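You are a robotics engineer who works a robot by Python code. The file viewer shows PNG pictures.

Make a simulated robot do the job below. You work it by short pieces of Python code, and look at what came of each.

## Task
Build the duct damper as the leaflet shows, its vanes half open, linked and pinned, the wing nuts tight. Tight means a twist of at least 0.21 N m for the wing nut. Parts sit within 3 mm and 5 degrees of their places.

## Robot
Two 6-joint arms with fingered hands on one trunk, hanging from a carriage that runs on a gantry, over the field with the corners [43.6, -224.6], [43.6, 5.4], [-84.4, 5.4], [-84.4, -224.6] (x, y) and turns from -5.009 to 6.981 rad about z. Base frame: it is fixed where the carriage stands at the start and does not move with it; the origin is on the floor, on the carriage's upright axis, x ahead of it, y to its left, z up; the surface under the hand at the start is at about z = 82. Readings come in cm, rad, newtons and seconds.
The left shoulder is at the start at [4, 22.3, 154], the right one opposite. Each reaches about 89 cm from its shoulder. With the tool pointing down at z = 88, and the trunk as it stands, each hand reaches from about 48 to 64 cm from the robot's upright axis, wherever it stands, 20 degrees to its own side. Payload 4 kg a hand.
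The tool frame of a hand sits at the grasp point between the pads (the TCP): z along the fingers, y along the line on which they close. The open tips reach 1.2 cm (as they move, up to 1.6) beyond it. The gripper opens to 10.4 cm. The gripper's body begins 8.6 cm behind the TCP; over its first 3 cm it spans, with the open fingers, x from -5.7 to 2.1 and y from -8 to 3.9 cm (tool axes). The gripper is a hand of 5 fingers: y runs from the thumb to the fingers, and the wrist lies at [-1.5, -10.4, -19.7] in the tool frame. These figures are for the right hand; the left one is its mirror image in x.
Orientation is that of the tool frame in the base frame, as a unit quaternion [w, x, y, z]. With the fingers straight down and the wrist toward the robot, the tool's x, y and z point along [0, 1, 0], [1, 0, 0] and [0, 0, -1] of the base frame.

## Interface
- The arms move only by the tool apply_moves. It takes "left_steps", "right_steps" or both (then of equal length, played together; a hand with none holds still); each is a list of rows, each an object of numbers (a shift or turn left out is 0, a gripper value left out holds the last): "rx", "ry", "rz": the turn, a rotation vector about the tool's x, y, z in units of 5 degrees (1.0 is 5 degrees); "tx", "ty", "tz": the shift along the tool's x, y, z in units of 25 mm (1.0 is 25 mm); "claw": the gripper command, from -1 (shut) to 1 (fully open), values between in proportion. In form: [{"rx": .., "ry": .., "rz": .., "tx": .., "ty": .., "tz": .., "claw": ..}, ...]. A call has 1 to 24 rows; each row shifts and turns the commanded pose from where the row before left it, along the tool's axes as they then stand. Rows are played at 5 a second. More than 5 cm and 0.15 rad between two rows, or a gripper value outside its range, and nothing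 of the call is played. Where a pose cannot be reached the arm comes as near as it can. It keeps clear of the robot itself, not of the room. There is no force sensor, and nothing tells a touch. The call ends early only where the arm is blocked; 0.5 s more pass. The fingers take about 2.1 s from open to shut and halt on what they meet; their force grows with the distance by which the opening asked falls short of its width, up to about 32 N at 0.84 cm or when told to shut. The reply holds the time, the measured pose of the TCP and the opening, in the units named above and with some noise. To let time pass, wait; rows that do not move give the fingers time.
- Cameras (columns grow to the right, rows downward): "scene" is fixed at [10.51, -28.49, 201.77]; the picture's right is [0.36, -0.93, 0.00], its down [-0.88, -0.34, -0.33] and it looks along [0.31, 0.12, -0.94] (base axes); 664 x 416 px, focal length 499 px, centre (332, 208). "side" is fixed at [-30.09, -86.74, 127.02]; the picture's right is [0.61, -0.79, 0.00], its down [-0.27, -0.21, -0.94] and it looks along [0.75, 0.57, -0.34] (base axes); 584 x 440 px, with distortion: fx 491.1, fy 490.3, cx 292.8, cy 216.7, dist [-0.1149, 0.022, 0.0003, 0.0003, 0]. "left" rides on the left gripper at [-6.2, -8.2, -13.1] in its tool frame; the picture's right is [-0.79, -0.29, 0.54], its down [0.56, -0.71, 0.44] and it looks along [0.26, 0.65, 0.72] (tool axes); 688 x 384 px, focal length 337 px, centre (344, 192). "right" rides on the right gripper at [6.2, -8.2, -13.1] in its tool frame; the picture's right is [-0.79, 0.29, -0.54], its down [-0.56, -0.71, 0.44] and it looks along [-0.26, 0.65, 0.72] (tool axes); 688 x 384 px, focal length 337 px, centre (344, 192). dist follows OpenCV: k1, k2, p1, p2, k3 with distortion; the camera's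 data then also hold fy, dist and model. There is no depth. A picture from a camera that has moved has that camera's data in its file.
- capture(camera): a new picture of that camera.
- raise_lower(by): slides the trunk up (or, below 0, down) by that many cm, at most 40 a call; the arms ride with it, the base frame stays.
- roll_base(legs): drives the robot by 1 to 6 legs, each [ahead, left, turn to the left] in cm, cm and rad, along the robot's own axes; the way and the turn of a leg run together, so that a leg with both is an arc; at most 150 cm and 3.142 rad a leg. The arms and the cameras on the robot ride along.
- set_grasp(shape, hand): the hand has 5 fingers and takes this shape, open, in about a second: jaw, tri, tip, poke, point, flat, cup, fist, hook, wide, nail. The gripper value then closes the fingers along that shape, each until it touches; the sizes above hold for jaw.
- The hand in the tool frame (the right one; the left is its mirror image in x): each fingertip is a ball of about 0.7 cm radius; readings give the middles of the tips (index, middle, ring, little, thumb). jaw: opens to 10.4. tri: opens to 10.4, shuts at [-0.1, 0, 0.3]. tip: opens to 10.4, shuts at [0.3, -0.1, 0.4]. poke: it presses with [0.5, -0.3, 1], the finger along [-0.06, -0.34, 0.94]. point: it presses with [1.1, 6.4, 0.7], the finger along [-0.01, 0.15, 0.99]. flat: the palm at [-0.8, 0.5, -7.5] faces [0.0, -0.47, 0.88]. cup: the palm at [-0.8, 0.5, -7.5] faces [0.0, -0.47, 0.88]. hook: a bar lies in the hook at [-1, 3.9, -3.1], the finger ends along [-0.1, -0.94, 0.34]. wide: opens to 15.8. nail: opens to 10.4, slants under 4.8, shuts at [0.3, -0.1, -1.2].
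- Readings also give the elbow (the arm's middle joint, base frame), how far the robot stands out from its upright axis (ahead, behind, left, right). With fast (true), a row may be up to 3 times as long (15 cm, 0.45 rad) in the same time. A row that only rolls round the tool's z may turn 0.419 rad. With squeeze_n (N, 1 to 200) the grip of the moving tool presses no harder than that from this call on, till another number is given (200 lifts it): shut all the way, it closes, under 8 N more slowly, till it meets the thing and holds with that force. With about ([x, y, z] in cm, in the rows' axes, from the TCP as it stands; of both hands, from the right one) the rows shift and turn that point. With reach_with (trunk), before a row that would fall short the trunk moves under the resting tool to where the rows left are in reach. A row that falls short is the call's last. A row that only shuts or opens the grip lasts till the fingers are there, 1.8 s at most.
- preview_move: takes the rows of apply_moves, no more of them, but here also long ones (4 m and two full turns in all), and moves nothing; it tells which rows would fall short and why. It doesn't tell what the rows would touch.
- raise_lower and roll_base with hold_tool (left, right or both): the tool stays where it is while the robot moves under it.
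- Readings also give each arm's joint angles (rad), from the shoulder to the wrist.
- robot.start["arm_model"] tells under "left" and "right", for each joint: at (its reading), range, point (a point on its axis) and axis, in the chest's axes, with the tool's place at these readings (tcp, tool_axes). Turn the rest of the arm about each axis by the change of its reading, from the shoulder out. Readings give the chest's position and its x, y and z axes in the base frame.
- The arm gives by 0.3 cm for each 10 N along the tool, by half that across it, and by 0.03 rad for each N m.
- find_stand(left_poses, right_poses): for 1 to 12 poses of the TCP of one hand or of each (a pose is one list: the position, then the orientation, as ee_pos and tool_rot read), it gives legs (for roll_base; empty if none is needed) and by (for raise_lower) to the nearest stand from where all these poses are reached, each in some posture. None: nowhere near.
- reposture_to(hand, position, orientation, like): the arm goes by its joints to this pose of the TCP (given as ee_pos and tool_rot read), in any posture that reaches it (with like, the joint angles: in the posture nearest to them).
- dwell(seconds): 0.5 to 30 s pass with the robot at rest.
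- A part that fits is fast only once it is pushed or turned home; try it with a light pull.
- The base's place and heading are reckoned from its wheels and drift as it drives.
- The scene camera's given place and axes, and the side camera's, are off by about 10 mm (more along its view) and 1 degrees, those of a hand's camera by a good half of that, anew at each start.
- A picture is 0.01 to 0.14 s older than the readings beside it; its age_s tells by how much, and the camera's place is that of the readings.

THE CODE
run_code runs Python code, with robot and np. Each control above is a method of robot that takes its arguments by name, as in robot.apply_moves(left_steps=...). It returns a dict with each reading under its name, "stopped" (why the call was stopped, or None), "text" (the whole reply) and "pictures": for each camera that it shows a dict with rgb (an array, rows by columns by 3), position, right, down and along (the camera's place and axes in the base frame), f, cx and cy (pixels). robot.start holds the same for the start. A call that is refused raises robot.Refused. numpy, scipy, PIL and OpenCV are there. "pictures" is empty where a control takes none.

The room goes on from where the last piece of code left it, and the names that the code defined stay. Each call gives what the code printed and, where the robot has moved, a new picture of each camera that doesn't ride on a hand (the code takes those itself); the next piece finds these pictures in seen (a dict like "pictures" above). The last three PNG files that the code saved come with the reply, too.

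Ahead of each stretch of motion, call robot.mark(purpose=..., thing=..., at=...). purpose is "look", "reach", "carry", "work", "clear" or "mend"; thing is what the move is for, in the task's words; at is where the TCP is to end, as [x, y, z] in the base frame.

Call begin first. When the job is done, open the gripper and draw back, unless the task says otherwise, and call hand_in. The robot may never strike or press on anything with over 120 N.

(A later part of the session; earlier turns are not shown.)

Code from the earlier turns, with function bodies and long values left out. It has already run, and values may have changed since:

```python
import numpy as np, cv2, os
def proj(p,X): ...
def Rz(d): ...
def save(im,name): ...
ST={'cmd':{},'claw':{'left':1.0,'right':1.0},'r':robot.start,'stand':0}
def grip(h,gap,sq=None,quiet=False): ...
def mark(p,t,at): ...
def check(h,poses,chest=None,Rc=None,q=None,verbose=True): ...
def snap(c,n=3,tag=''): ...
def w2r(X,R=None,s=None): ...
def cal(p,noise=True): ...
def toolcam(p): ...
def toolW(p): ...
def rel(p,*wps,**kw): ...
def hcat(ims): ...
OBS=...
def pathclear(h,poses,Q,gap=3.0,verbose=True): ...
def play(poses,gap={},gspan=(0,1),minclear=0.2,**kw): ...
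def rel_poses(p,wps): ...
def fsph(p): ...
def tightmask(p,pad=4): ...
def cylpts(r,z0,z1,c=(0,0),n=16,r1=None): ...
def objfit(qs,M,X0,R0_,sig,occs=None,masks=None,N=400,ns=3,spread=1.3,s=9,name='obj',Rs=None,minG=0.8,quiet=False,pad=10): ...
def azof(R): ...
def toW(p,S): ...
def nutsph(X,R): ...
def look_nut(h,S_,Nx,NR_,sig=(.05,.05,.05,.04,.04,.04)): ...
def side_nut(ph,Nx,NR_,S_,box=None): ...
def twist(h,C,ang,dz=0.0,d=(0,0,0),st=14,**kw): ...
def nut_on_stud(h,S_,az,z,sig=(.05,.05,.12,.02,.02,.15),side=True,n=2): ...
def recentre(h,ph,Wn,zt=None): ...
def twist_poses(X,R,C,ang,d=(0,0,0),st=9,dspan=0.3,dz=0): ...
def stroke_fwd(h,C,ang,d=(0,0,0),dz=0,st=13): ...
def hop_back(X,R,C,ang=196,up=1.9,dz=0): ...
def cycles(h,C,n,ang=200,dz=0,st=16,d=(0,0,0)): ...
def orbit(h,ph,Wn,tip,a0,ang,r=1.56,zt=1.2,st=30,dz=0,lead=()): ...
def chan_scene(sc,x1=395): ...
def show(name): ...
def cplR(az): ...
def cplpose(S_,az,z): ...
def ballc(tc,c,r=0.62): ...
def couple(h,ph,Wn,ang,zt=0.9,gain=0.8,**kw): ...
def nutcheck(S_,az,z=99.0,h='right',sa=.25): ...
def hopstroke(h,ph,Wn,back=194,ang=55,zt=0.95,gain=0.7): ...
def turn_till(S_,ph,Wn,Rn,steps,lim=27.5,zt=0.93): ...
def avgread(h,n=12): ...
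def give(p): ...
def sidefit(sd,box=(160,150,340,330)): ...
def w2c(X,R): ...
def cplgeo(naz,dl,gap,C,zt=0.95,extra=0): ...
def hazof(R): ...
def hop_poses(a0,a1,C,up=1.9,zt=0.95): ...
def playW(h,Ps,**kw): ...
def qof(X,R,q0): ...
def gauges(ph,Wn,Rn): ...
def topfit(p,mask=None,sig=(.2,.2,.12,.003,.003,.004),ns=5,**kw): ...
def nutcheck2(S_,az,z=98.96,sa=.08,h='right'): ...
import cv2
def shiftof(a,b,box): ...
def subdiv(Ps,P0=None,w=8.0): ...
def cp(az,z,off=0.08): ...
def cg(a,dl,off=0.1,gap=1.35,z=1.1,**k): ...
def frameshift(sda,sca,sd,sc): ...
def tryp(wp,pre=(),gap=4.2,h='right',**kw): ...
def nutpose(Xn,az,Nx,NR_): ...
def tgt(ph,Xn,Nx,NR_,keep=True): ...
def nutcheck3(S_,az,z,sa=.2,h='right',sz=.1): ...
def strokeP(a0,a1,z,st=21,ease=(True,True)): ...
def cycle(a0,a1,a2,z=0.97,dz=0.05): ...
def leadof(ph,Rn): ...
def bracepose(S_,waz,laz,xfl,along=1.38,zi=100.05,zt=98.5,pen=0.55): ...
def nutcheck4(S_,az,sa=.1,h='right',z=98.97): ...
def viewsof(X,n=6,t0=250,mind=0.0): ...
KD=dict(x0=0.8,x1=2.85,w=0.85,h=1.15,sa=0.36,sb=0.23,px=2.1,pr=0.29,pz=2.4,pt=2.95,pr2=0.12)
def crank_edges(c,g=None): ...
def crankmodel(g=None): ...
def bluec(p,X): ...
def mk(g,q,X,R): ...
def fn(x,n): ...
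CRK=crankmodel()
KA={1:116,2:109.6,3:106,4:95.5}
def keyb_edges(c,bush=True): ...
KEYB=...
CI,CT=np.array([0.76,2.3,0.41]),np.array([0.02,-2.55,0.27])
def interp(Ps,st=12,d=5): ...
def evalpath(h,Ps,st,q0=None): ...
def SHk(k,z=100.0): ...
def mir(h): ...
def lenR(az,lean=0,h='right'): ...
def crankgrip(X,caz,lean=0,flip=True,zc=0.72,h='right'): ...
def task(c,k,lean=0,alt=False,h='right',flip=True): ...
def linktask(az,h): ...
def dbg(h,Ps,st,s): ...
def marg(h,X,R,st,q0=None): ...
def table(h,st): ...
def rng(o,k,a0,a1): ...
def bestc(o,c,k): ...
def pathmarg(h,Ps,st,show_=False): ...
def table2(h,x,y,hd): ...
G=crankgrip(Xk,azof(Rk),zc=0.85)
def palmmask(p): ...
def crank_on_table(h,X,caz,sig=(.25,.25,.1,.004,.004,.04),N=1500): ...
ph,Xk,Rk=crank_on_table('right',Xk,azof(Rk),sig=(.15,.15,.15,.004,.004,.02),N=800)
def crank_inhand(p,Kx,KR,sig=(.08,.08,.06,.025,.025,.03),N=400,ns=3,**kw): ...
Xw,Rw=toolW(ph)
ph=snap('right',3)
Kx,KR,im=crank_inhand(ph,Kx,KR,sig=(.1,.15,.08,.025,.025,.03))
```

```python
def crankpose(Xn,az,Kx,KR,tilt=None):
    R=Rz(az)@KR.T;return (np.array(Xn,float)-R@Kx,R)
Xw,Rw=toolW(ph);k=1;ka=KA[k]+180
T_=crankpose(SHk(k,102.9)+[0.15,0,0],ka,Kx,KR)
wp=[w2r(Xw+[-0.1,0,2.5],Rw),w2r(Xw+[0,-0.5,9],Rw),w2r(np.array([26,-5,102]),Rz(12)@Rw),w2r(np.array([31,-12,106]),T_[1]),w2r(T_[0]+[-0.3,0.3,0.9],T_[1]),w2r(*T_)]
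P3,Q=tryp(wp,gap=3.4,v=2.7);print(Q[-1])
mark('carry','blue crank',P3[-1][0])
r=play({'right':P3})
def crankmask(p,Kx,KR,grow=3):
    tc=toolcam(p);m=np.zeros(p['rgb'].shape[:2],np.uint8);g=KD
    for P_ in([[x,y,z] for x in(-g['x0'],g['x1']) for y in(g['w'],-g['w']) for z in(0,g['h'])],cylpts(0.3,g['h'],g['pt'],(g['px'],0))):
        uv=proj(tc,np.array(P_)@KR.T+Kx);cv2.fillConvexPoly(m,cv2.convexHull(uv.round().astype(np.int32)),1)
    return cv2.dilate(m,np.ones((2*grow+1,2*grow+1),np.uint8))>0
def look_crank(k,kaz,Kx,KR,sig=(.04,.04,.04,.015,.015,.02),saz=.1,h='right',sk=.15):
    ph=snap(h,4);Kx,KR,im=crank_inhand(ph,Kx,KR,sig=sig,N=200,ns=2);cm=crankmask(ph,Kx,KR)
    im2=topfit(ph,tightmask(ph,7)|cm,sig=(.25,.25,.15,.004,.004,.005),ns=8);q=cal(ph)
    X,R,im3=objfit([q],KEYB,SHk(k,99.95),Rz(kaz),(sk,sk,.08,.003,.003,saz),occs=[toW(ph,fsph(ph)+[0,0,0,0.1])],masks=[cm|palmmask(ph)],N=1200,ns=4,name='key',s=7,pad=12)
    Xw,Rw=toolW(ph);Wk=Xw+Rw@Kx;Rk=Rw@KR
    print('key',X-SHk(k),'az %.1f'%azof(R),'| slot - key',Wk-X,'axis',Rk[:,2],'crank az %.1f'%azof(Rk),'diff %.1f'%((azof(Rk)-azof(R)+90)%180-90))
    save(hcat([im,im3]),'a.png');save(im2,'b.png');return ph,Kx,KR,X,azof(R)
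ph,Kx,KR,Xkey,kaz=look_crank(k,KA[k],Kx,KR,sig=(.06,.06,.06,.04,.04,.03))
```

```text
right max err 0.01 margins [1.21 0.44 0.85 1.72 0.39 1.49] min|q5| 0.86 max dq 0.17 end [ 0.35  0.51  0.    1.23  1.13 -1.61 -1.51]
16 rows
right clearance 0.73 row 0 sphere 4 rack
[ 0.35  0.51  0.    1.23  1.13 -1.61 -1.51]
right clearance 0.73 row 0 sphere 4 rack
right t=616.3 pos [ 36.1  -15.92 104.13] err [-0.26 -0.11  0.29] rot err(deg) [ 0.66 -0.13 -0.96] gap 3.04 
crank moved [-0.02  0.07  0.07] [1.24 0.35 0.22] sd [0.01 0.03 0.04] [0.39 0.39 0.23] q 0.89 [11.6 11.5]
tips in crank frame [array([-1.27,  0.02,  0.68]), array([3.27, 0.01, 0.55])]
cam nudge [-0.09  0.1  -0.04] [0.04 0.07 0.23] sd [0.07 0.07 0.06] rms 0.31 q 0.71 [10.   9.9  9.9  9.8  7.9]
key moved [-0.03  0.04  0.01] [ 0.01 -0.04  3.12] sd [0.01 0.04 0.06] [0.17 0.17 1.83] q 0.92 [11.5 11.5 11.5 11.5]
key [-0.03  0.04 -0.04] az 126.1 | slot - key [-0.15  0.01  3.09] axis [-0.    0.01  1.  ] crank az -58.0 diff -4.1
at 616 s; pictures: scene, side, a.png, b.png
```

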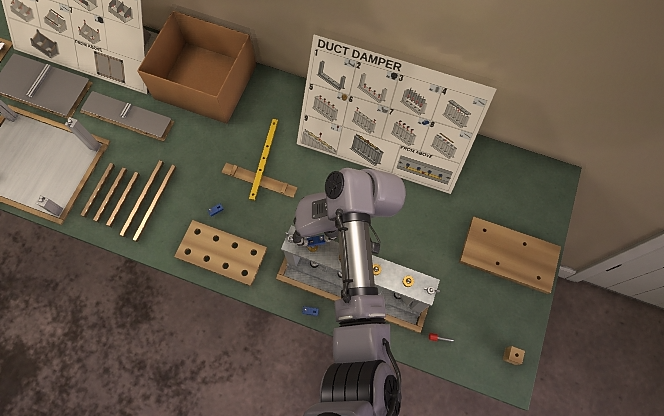

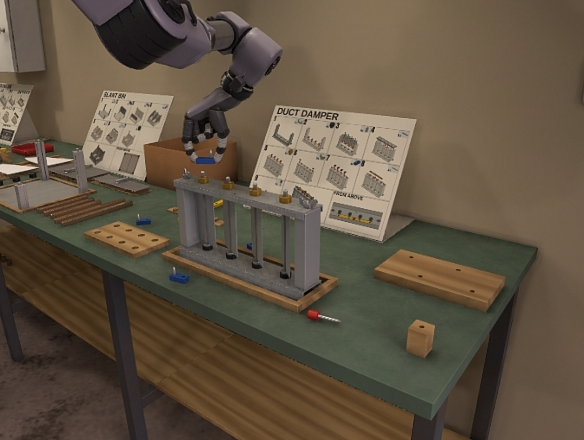

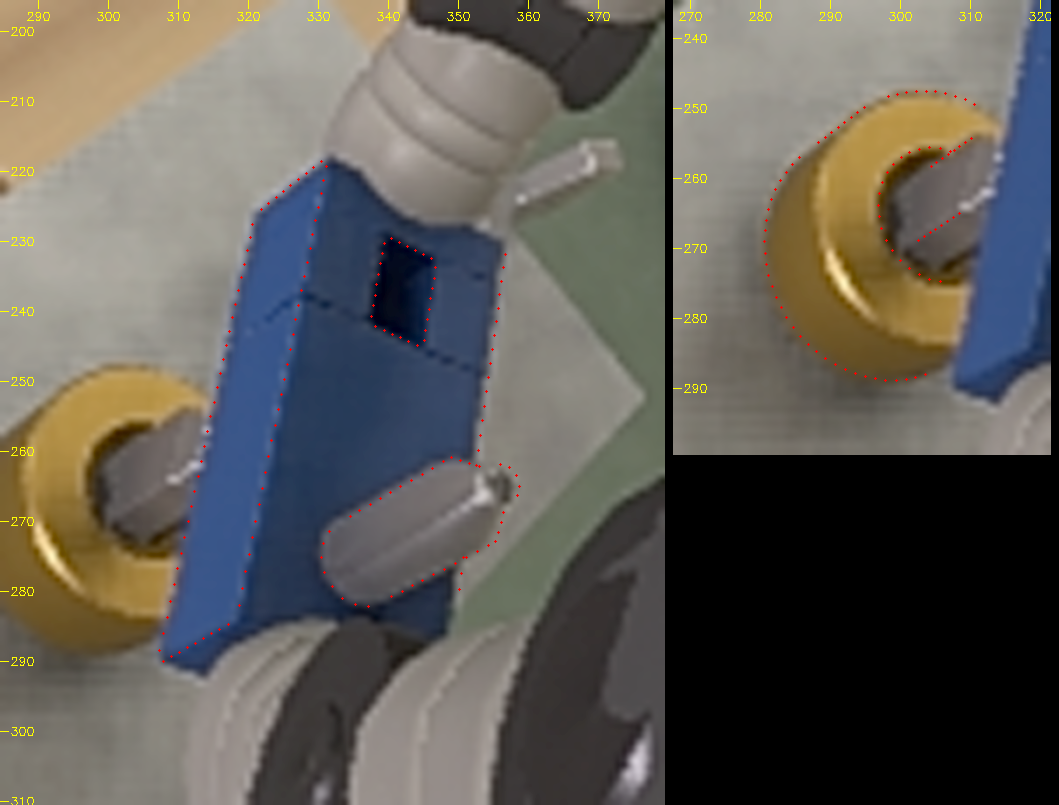

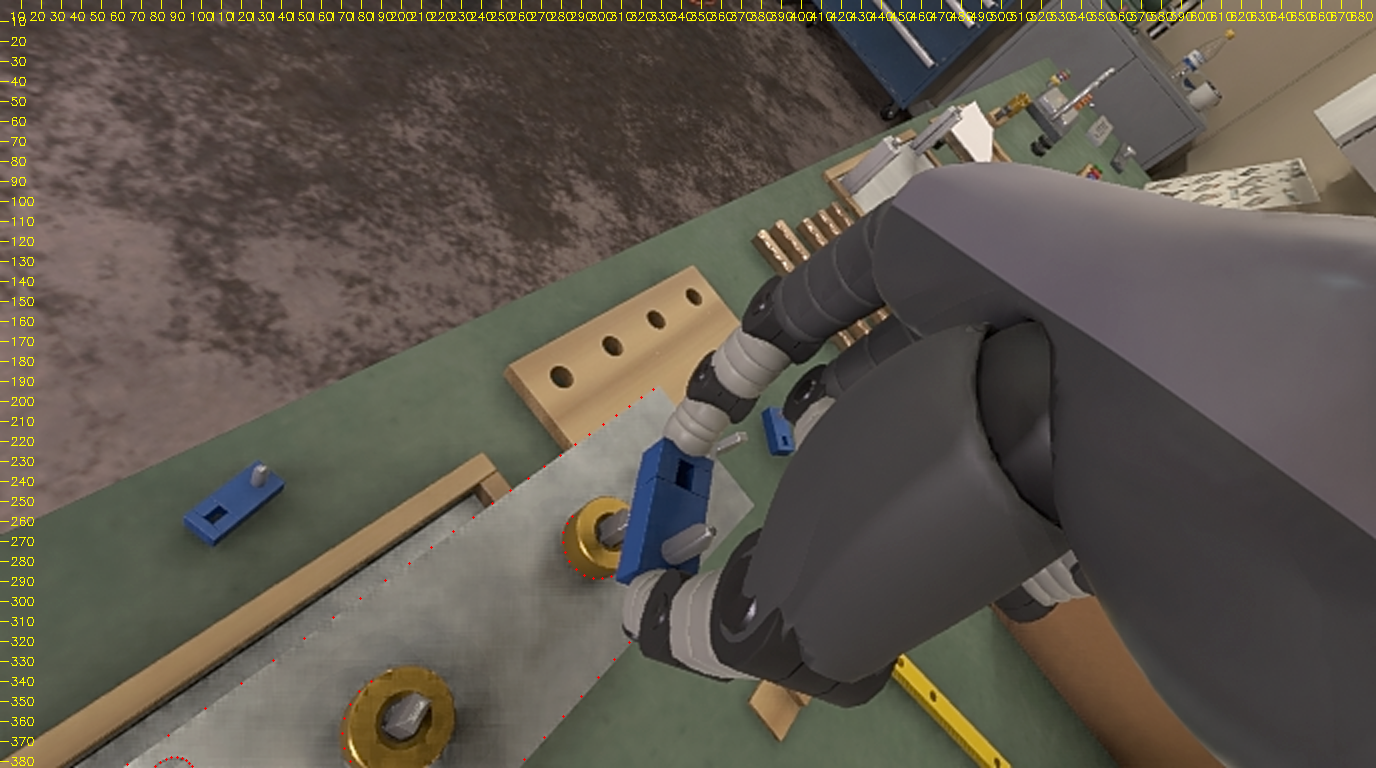

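```python
def keyread(p,k,az,mask=None,saz=.15):
    X,R,im=objfit([cal(p)],KEYB,SHk(k,99.95),Rz(az),(.12,.12,.08,.003,.003,saz),masks=[mask],N=1000,ns=4,quiet=True,s=6,pad=3);print('key',k,X-SHk(k),'az %.1f'%azof(R));return azof(R),im
KA[2],im=keyread(ph,2,KA[2]);save(im,'c.png')
def crank_to(ph,Xn,az,Kx,KR,level=True):
    Xw,Rw=toolW(ph);Rk=Rw@KR;R=Rz(az)@KR.T if level else Rz(az-azof(Rk))@Rw
    return (np.array(Xn,float)-R@Kx,R)
kaz=124.5
T_=crank_to(ph,Xkey+[0,0,1.58],kaz+180,Kx,KR,False)
mark('carry','blue crank',T_[0])
r=rel(ph,T_,n=4,minclear=-2)
ph,Kx,KR,Xkey2,_=look_crank(k,kaz,Kx,KR,saz=.02,sk=.1)
```

```text
key 2 [-0.01 -0.03 -0.06] az 110.2
right t=617.4 pos [ 36.24 -15.98 102.52] err [-0.29 -0.19  0.19] rot err(deg) [ 0.8  -0.12 -0.97] gap 3.04 
crank moved [-0.    0.01  0.02] [-0.    0.46  0.17] sd [0.01 0.02 0.03] [0.34 0.35 0.22] q 0.90 [11.6 11.6]
tips in crank frame [array([-1.26,  0.01,  0.7 ]), array([3.28, 0.02, 0.58])]
cam nudge [-0.2   0.16 -0.04] [-0.    0.08  0.2 ] sd [0.06 0.06 0.04] rms 0.35 q 0.67 [9.2 6.3 6.2 6.2 6.1]
key moved [-0.03  0.05  0.02] [ 0.01 -0.01 -0.  ] sd [0.01 0.04 0.07] [0.17 0.17 1.14] q 0.88 [11.6 11.6 11.6 11.6]
key [-0.03  0.05 -0.03] az 124.5 | slot - key [-0.08 -0.02  1.44] axis [0.   0.01 1.  ] crank az -55.7 diff -0.2
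at 617 s; pictures: scene, side, c.png, a.png, b.png
```

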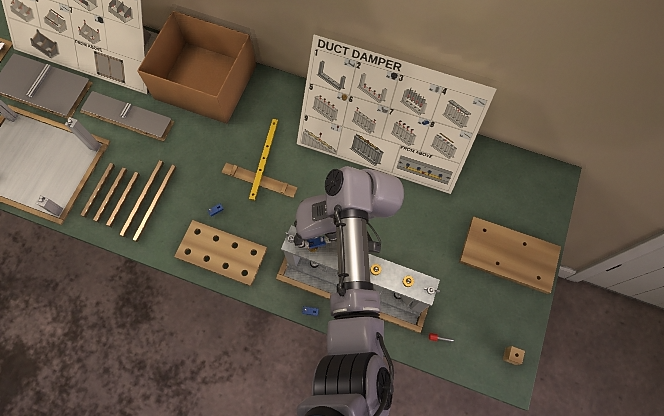

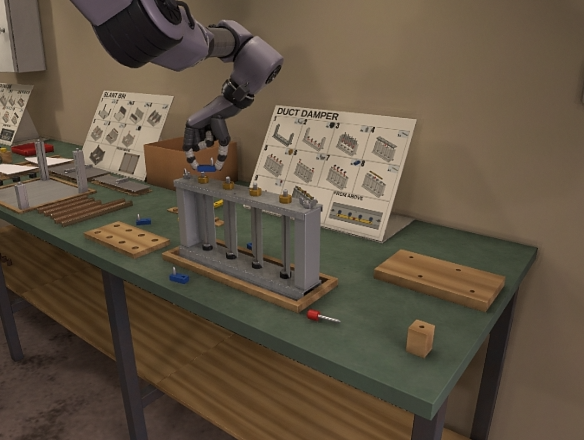

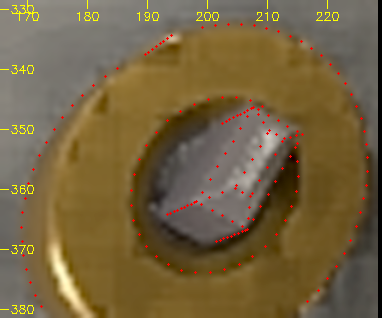

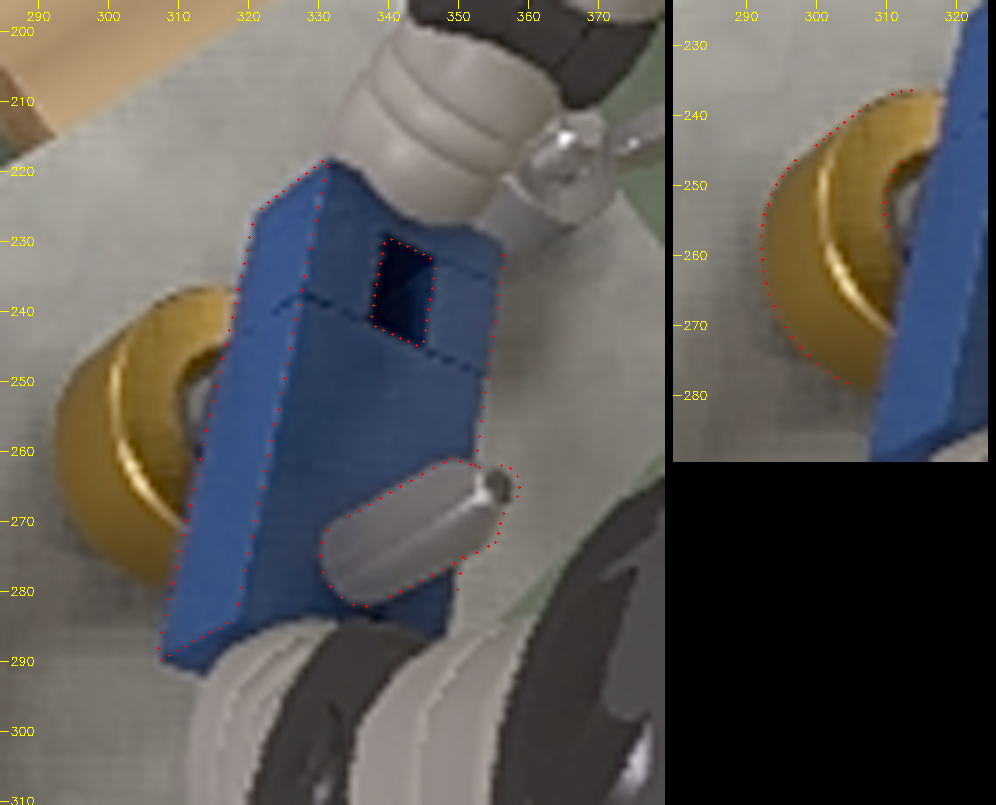

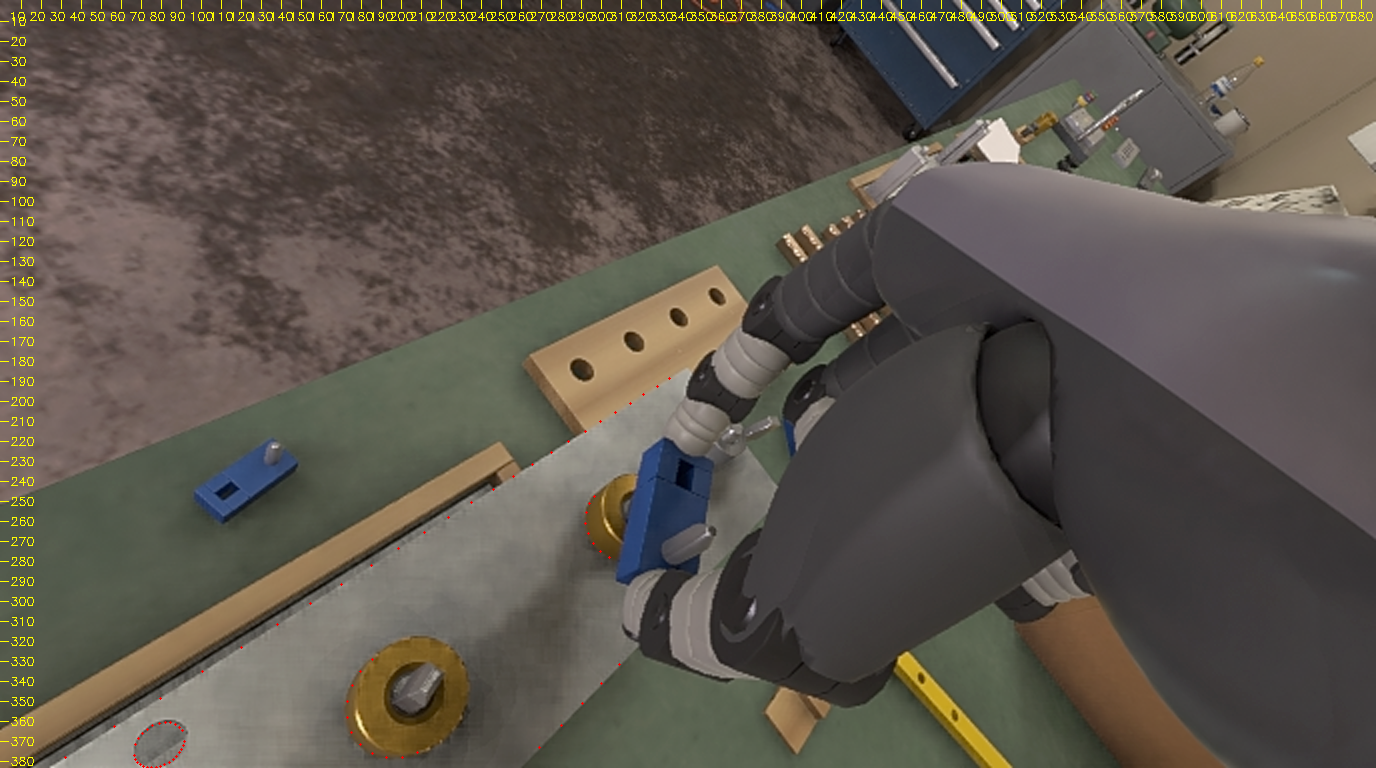

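```python
import os
ph,Kx,KR,Xkey2,kaz=look_crank(1,124.5,Kx,KR,saz=.05,sk=.08)
save(ph['rgb'],'c.png')
print(ST['cmd']['right'][0],ST['r']['right_finger_gap'])
```

```text
crank moved [-0.01  0.01  0.02] [-0.05  0.22  0.02] sd [0.01 0.02 0.03] [0.34 0.36 0.22] q 0.90 [11.7 11.7]
tips in crank frame [array([-1.25,  0.  ,  0.71]), array([3.29, 0.01, 0.6 ])]
cam nudge [-0.2   0.16 -0.04] [-0.    0.08  0.2 ] sd [0.06 0.06 0.04] rms 0.34 q 0.65 [9.2 6.3 6.2 6.1 6.1]
key moved [-0.03  0.05  0.02] [ 0.01 -0.01  0.01] sd [0.01 0.04 0.06] [0.17 0.17 2.73] q 0.88 [11.7 11.7 11.7 11.7]
key [-0.03  0.05 -0.03] az 124.5 | slot - key [-0.08  0.    1.42] axis [0.01 0.01 1.  ] crank az -55.7 diff -0.2
[ 36.53 -15.79 102.33] 3.04
at 617 s; pictures: a.png, b.png, c.png
```

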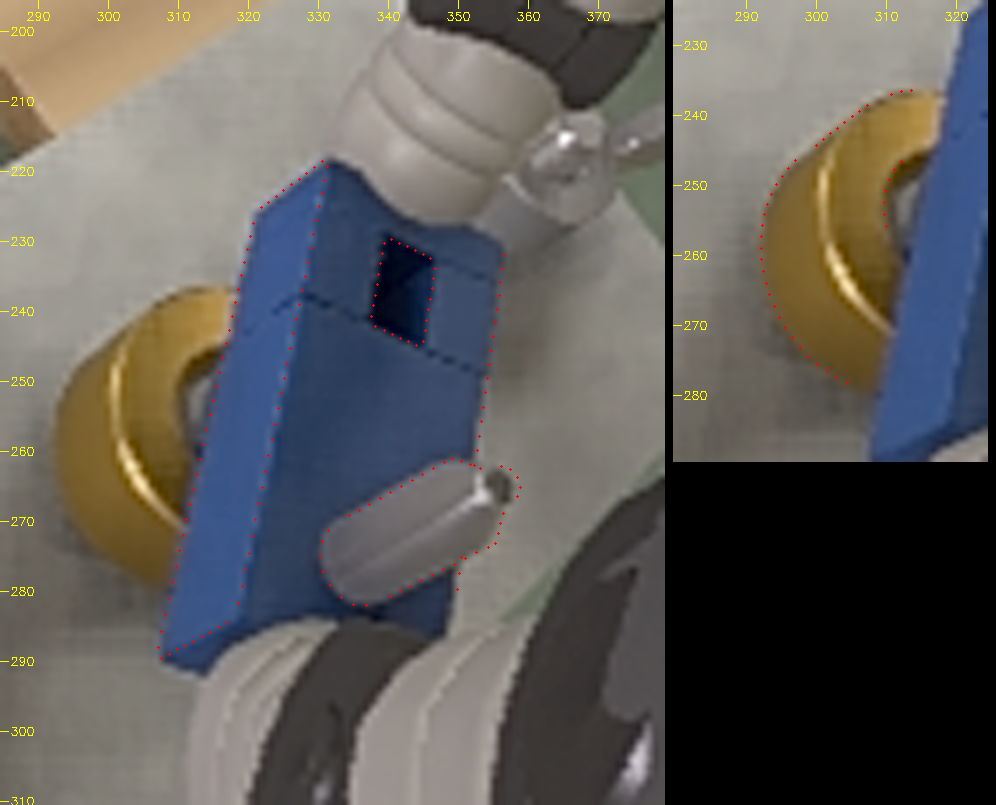

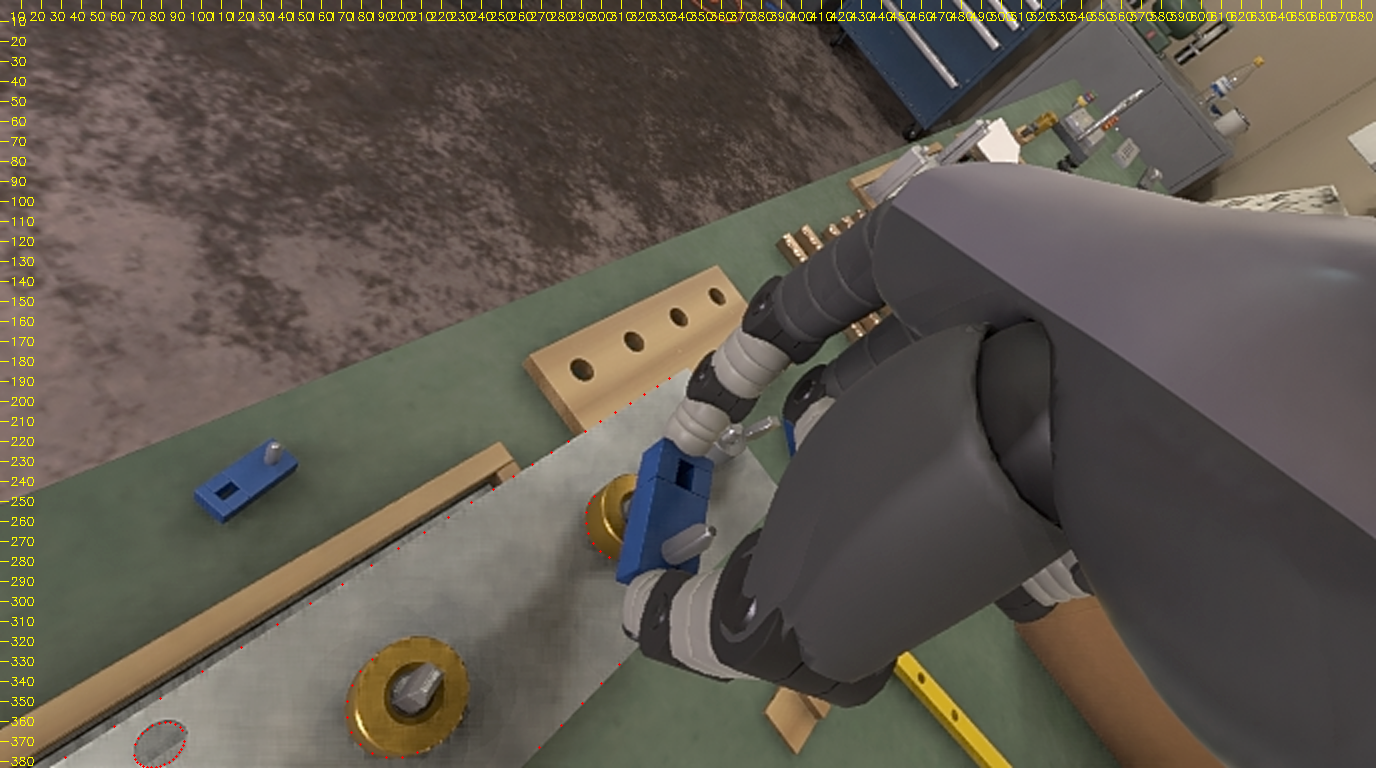

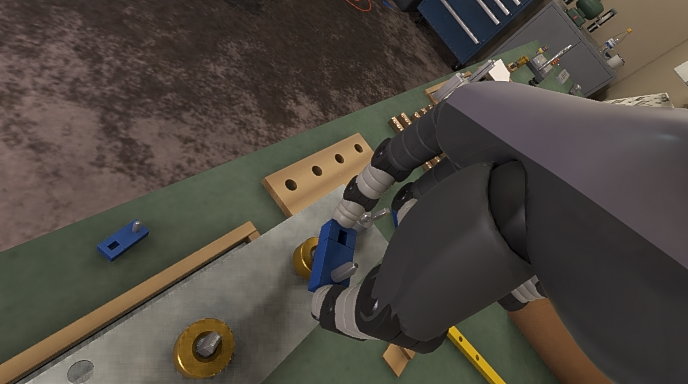

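```python
Xw,Rw=toolW(ph);Rk=Rw@KR
T1=crank_to(ph,Xkey2+[0,0,1.3],azof(Rk),Kx,KR);T2=crank_to(ph,Xkey2+[0,0,0.65],azof(Rk),Kx,KR)
mark('carry','blue crank 1',w2r(T2[0]))
Ps=rel_poses(ph,[T1,(T1[0]-[0,0,.3],T1[1]),T2])
play({'right':Ps},minclear=-5)
ph,Kx,KR,Xk,kaz_=look_crank(1,124.5,Kx,KR,saz=.02,sk=.08)
```

```text
right clearance 0.93 row 2 sphere 0 S1
right t=618.3 pos [ 36.4  -15.98 101.58] err [-0.2  -0.17  0.02] rot err(deg) [ 0.73 -0.17 -1.1 ] gap 3.04 
crank moved [-0.    0.01  0.02] [ 0.09  0.53 -0.09] sd [0.01 0.02 0.03] [0.37 0.39 0.23] q 0.84 [11.4 11.4]
tips in crank frame [array([-1.24,  0.  ,  0.73]), array([ 3.3 , -0.  ,  0.61])]
cam nudge [-0.02  0.12 -0.07] [0.02 0.03 0.09] sd [0.06 0.06 0.04] rms 0.36 q 0.62 [9.5 9.5 9.5 9.5 6.6]
key moved [-0.02  0.06  0.04] [0.   0.01 0.01] sd [0.01 0.04 0.07] [0.17 0.17 1.14] q 0.90 [11.8 11.8 11.8 11.8]
key [-0.02  0.06 -0.01] az 124.5 | slot - key [ 0.01 -0.02  0.62] axis [0.01 0.   1.  ] crank az -55.6 diff -0.1
at 618 s; pictures: scene, side, a.png, b.png
```

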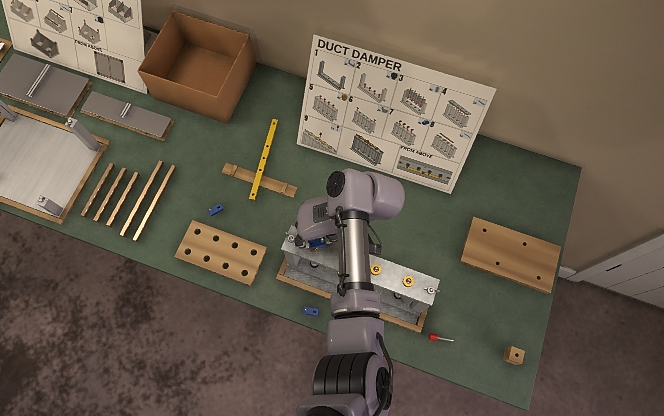

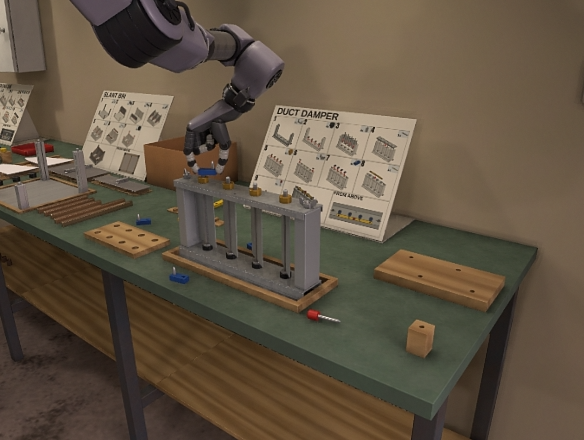

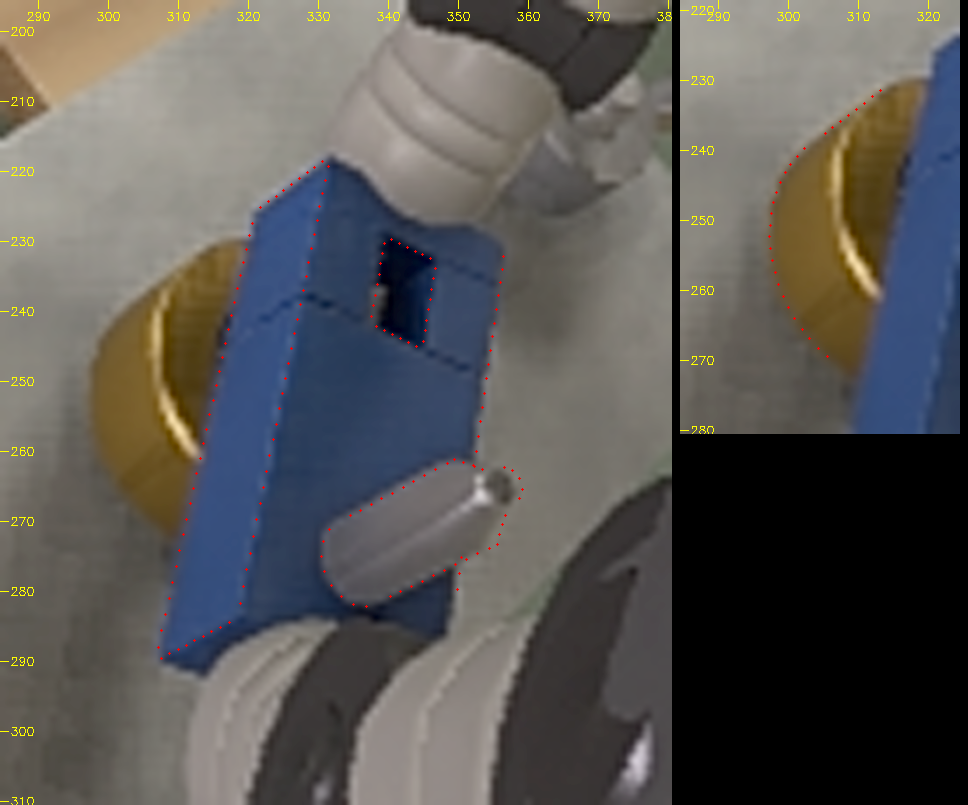

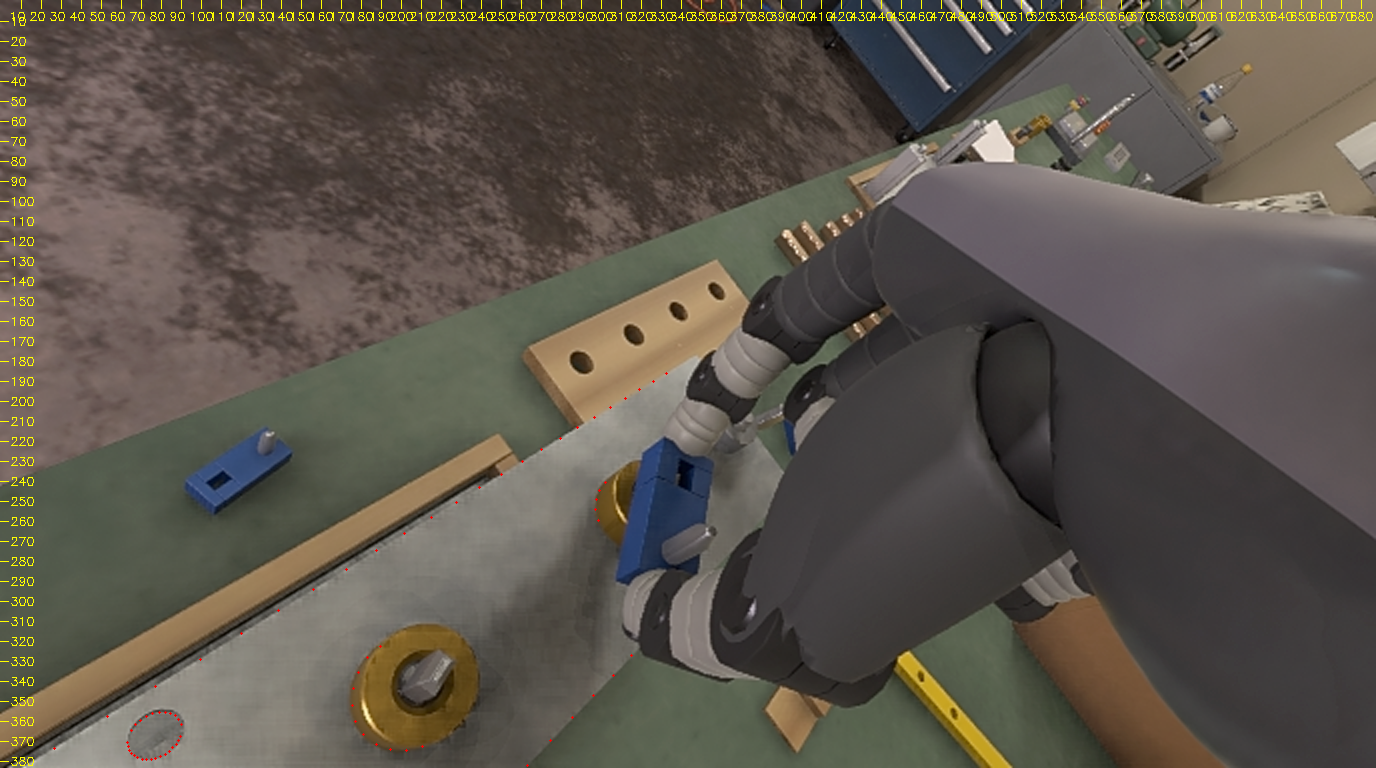

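```python
X,R=ST['cmd']['right']
play({'right':[(X-[0,0,.3],R),(X-[0,0,.55],R)]},minclear=-5)
ph,Kx,KR,Xk,kaz_=look_crank(1,124.5,Kx,KR,saz=.02,sk=.08)
```

```text
right clearance 0.66 row 1 sphere 0 B1
right t=619.2 pos [ 36.37 -15.93 101.2 ] err [-0.23 -0.12  0.19] rot err(deg) [ 0.76 -0.28 -1.1 ] gap 3.04 
crank moved [-0.    0.    0.01] [0.5  0.43 0.08] sd [0.01 0.02 0.03] [0.36 0.37 0.22] q 0.81 [11.2 11.2]
tips in crank frame [array([-1.24, -0.01,  0.76]), array([ 3.3 , -0.  ,  0.61])]
cam nudge [-0.11  0.18 -0.19] [-0.09  0.05  0.21] sd [0.06 0.05 0.05] rms 0.36 q 0.56 [9.1 8.  8.  7.3 6.9]
key moved [-0.02  0.09  0.06] [ 0.    0.01 -0.03] sd [0.01 0.05 0.07] [0.17 0.17 1.14] q 0.81 [11.7 11.7 11.7 11.7]
key [-0.02  0.09  0.01] az 124.5 | slot - key [ 0.03 -0.01  0.09] axis [0.01 0.02 1.  ] crank az -55.6 diff -0.1
at 619 s; pictures: scene, side, a.png, b.png
```

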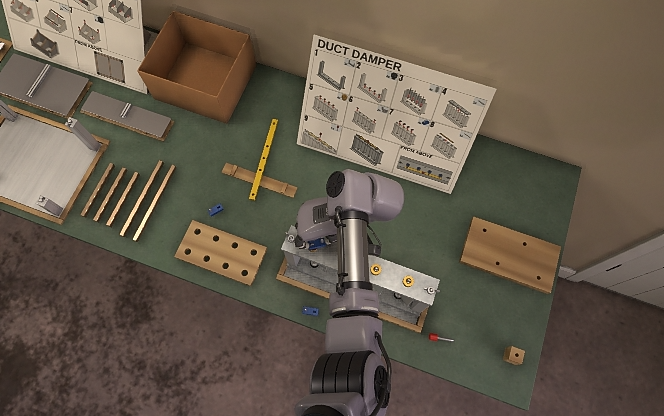

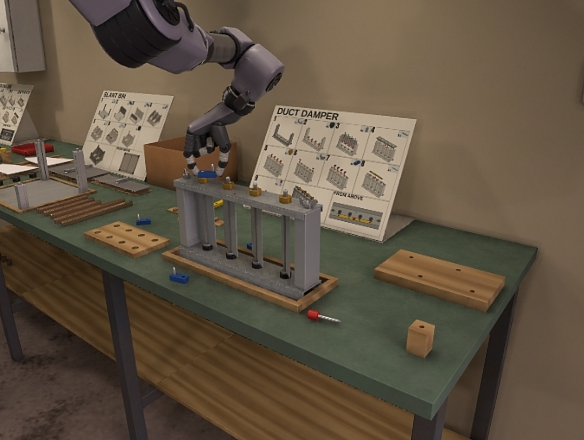

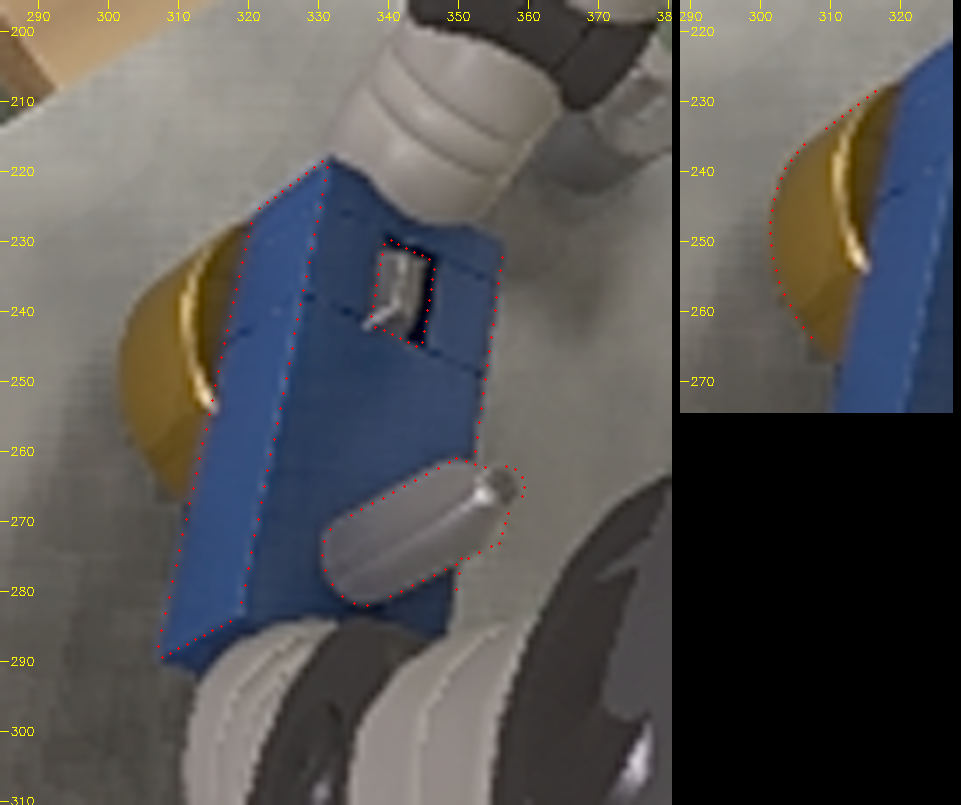

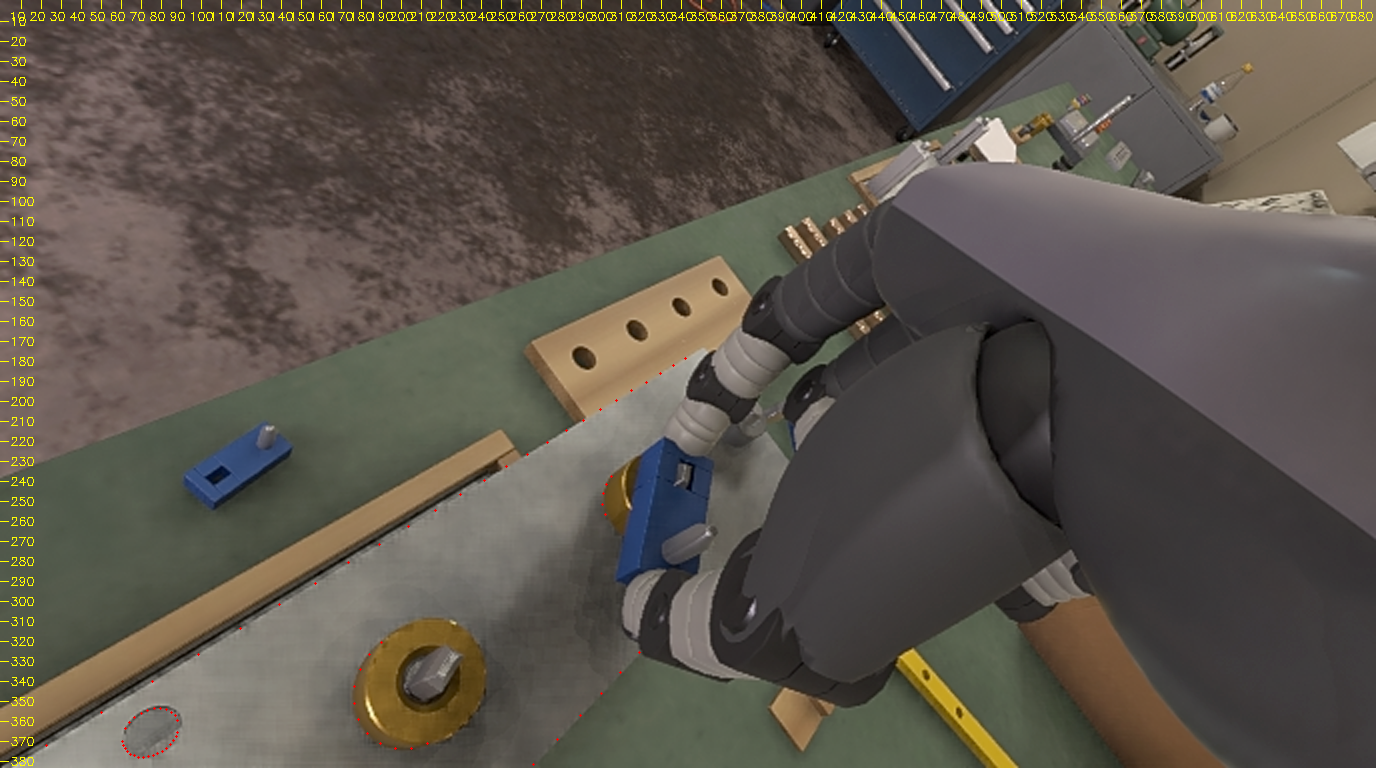

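```python
print({k:v for k,v in OBS.items()} if isinstance(OBS,dict) else [o[0] for o in OBS])
X,R=ST['cmd']['right'];C=X+R@Kx
Ps=twist_poses(X,R,C,-124.4,st=8,dz=0.08)
Q,E=check('right',Ps);print(len(Ps),np.degrees(Q[[0,len(Q)//2,-1]]).round(0));pathclear('right',Ps,Q,3.1)
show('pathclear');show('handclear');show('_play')
```

```text
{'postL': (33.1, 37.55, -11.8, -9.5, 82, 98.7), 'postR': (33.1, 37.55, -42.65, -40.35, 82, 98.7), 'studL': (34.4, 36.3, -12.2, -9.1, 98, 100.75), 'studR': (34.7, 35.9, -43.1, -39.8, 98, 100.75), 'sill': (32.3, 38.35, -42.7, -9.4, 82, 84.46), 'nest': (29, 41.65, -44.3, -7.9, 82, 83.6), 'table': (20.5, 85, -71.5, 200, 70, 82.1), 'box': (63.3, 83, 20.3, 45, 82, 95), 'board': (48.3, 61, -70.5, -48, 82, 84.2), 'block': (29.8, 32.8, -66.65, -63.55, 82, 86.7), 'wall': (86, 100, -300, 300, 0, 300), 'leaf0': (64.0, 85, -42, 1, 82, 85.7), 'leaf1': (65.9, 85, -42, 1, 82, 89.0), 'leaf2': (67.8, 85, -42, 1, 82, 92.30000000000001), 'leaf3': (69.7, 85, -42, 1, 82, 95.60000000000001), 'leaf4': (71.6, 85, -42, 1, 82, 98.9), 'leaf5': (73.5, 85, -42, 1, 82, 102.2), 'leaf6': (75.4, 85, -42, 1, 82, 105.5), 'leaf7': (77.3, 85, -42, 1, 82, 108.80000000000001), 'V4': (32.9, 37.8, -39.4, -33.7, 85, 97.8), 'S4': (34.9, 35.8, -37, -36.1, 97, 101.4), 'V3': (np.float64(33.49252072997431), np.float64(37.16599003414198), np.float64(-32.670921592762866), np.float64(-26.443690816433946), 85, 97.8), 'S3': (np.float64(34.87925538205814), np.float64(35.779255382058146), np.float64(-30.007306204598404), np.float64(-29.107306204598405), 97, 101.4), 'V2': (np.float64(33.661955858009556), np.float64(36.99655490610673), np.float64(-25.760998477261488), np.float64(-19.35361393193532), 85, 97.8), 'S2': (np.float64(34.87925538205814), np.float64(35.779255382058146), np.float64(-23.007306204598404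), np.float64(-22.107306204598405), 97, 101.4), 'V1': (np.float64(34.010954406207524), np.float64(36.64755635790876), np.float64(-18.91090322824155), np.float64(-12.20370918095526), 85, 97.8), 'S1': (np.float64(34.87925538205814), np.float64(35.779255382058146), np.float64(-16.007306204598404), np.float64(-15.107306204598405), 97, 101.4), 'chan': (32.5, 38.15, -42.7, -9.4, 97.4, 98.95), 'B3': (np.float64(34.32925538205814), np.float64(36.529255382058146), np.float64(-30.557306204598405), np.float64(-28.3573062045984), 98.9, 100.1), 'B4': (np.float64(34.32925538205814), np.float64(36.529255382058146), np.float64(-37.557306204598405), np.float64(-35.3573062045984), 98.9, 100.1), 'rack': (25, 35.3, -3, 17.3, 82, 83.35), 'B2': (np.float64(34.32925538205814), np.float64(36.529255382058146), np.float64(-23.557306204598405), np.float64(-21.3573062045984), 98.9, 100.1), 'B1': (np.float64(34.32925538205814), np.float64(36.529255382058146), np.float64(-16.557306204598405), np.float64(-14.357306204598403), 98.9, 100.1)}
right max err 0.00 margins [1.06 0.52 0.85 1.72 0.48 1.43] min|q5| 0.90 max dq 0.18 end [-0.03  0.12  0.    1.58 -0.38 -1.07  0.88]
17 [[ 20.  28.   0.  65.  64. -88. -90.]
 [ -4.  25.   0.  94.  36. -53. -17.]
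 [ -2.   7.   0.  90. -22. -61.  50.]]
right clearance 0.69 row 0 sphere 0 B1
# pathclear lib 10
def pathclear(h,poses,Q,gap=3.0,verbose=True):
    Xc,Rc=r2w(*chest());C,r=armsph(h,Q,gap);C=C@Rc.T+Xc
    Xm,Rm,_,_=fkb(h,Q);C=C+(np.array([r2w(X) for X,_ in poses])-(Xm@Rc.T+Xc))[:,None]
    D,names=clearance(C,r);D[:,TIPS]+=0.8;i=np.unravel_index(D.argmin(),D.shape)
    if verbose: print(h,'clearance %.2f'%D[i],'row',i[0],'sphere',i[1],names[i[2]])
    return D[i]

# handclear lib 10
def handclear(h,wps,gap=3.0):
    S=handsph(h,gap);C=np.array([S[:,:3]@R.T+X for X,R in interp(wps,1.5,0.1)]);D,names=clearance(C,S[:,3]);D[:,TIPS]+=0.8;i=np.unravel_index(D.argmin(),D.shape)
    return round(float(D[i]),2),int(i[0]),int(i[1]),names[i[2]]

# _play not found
at 619 s; pictures: none, as the robot has not moved
```

```python
mark('work','blue crank 1',Ps[-1][0])
play({'right':Ps},minclear=-5)
ph,Kx,KR,Xk,kaz_=look_crank(1,0,Kx,KR,sig=(.06,.06,.05,.02,.02,.05),saz=.02,sk=.08)
```

```text
right clearance 0.68 row 0 sphere 0 B1
right t=623.0 pos [ 34.61 -15.84 101.32] err [-0.24 -0.23  0.23] rot err(deg) [ 0.53 -0.43 -0.78] gap 3.04 
crank moved [-0.01 -0.01  0.02] [ 0.17 -1.44 -0.42] sd [0.01 0.02 0.03] [0.41 0.38 0.25] q 0.79 [9.8 9.8]
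tips in crank frame [array([-1.24,  0.  ,  0.8 ]), array([ 3.3 , -0.03,  0.62])]
cam nudge [-0.13  0.   -0.09] [0.4  0.3  0.66] sd [0.05 0.03 0.05] rms 0.28 q 0.77 [9.4 9.4 9.4 9.4 9.4]
key moved [0.05 0.01 0.02] [ 0. -0.  0.] sd [0.04 0.03 0.07] [0.17 0.17 1.14] q 0.91 [11.4 11.4 11.4 11.4]
key [ 0.05  0.01 -0.03] az 0.0 | slot - key [-0.02  0.05  0.12] axis [ 0.02 -0.02  1.  ] crank az -179.0 diff 1.0
at 623 s; pictures: scene, side, a.png, b.png
```

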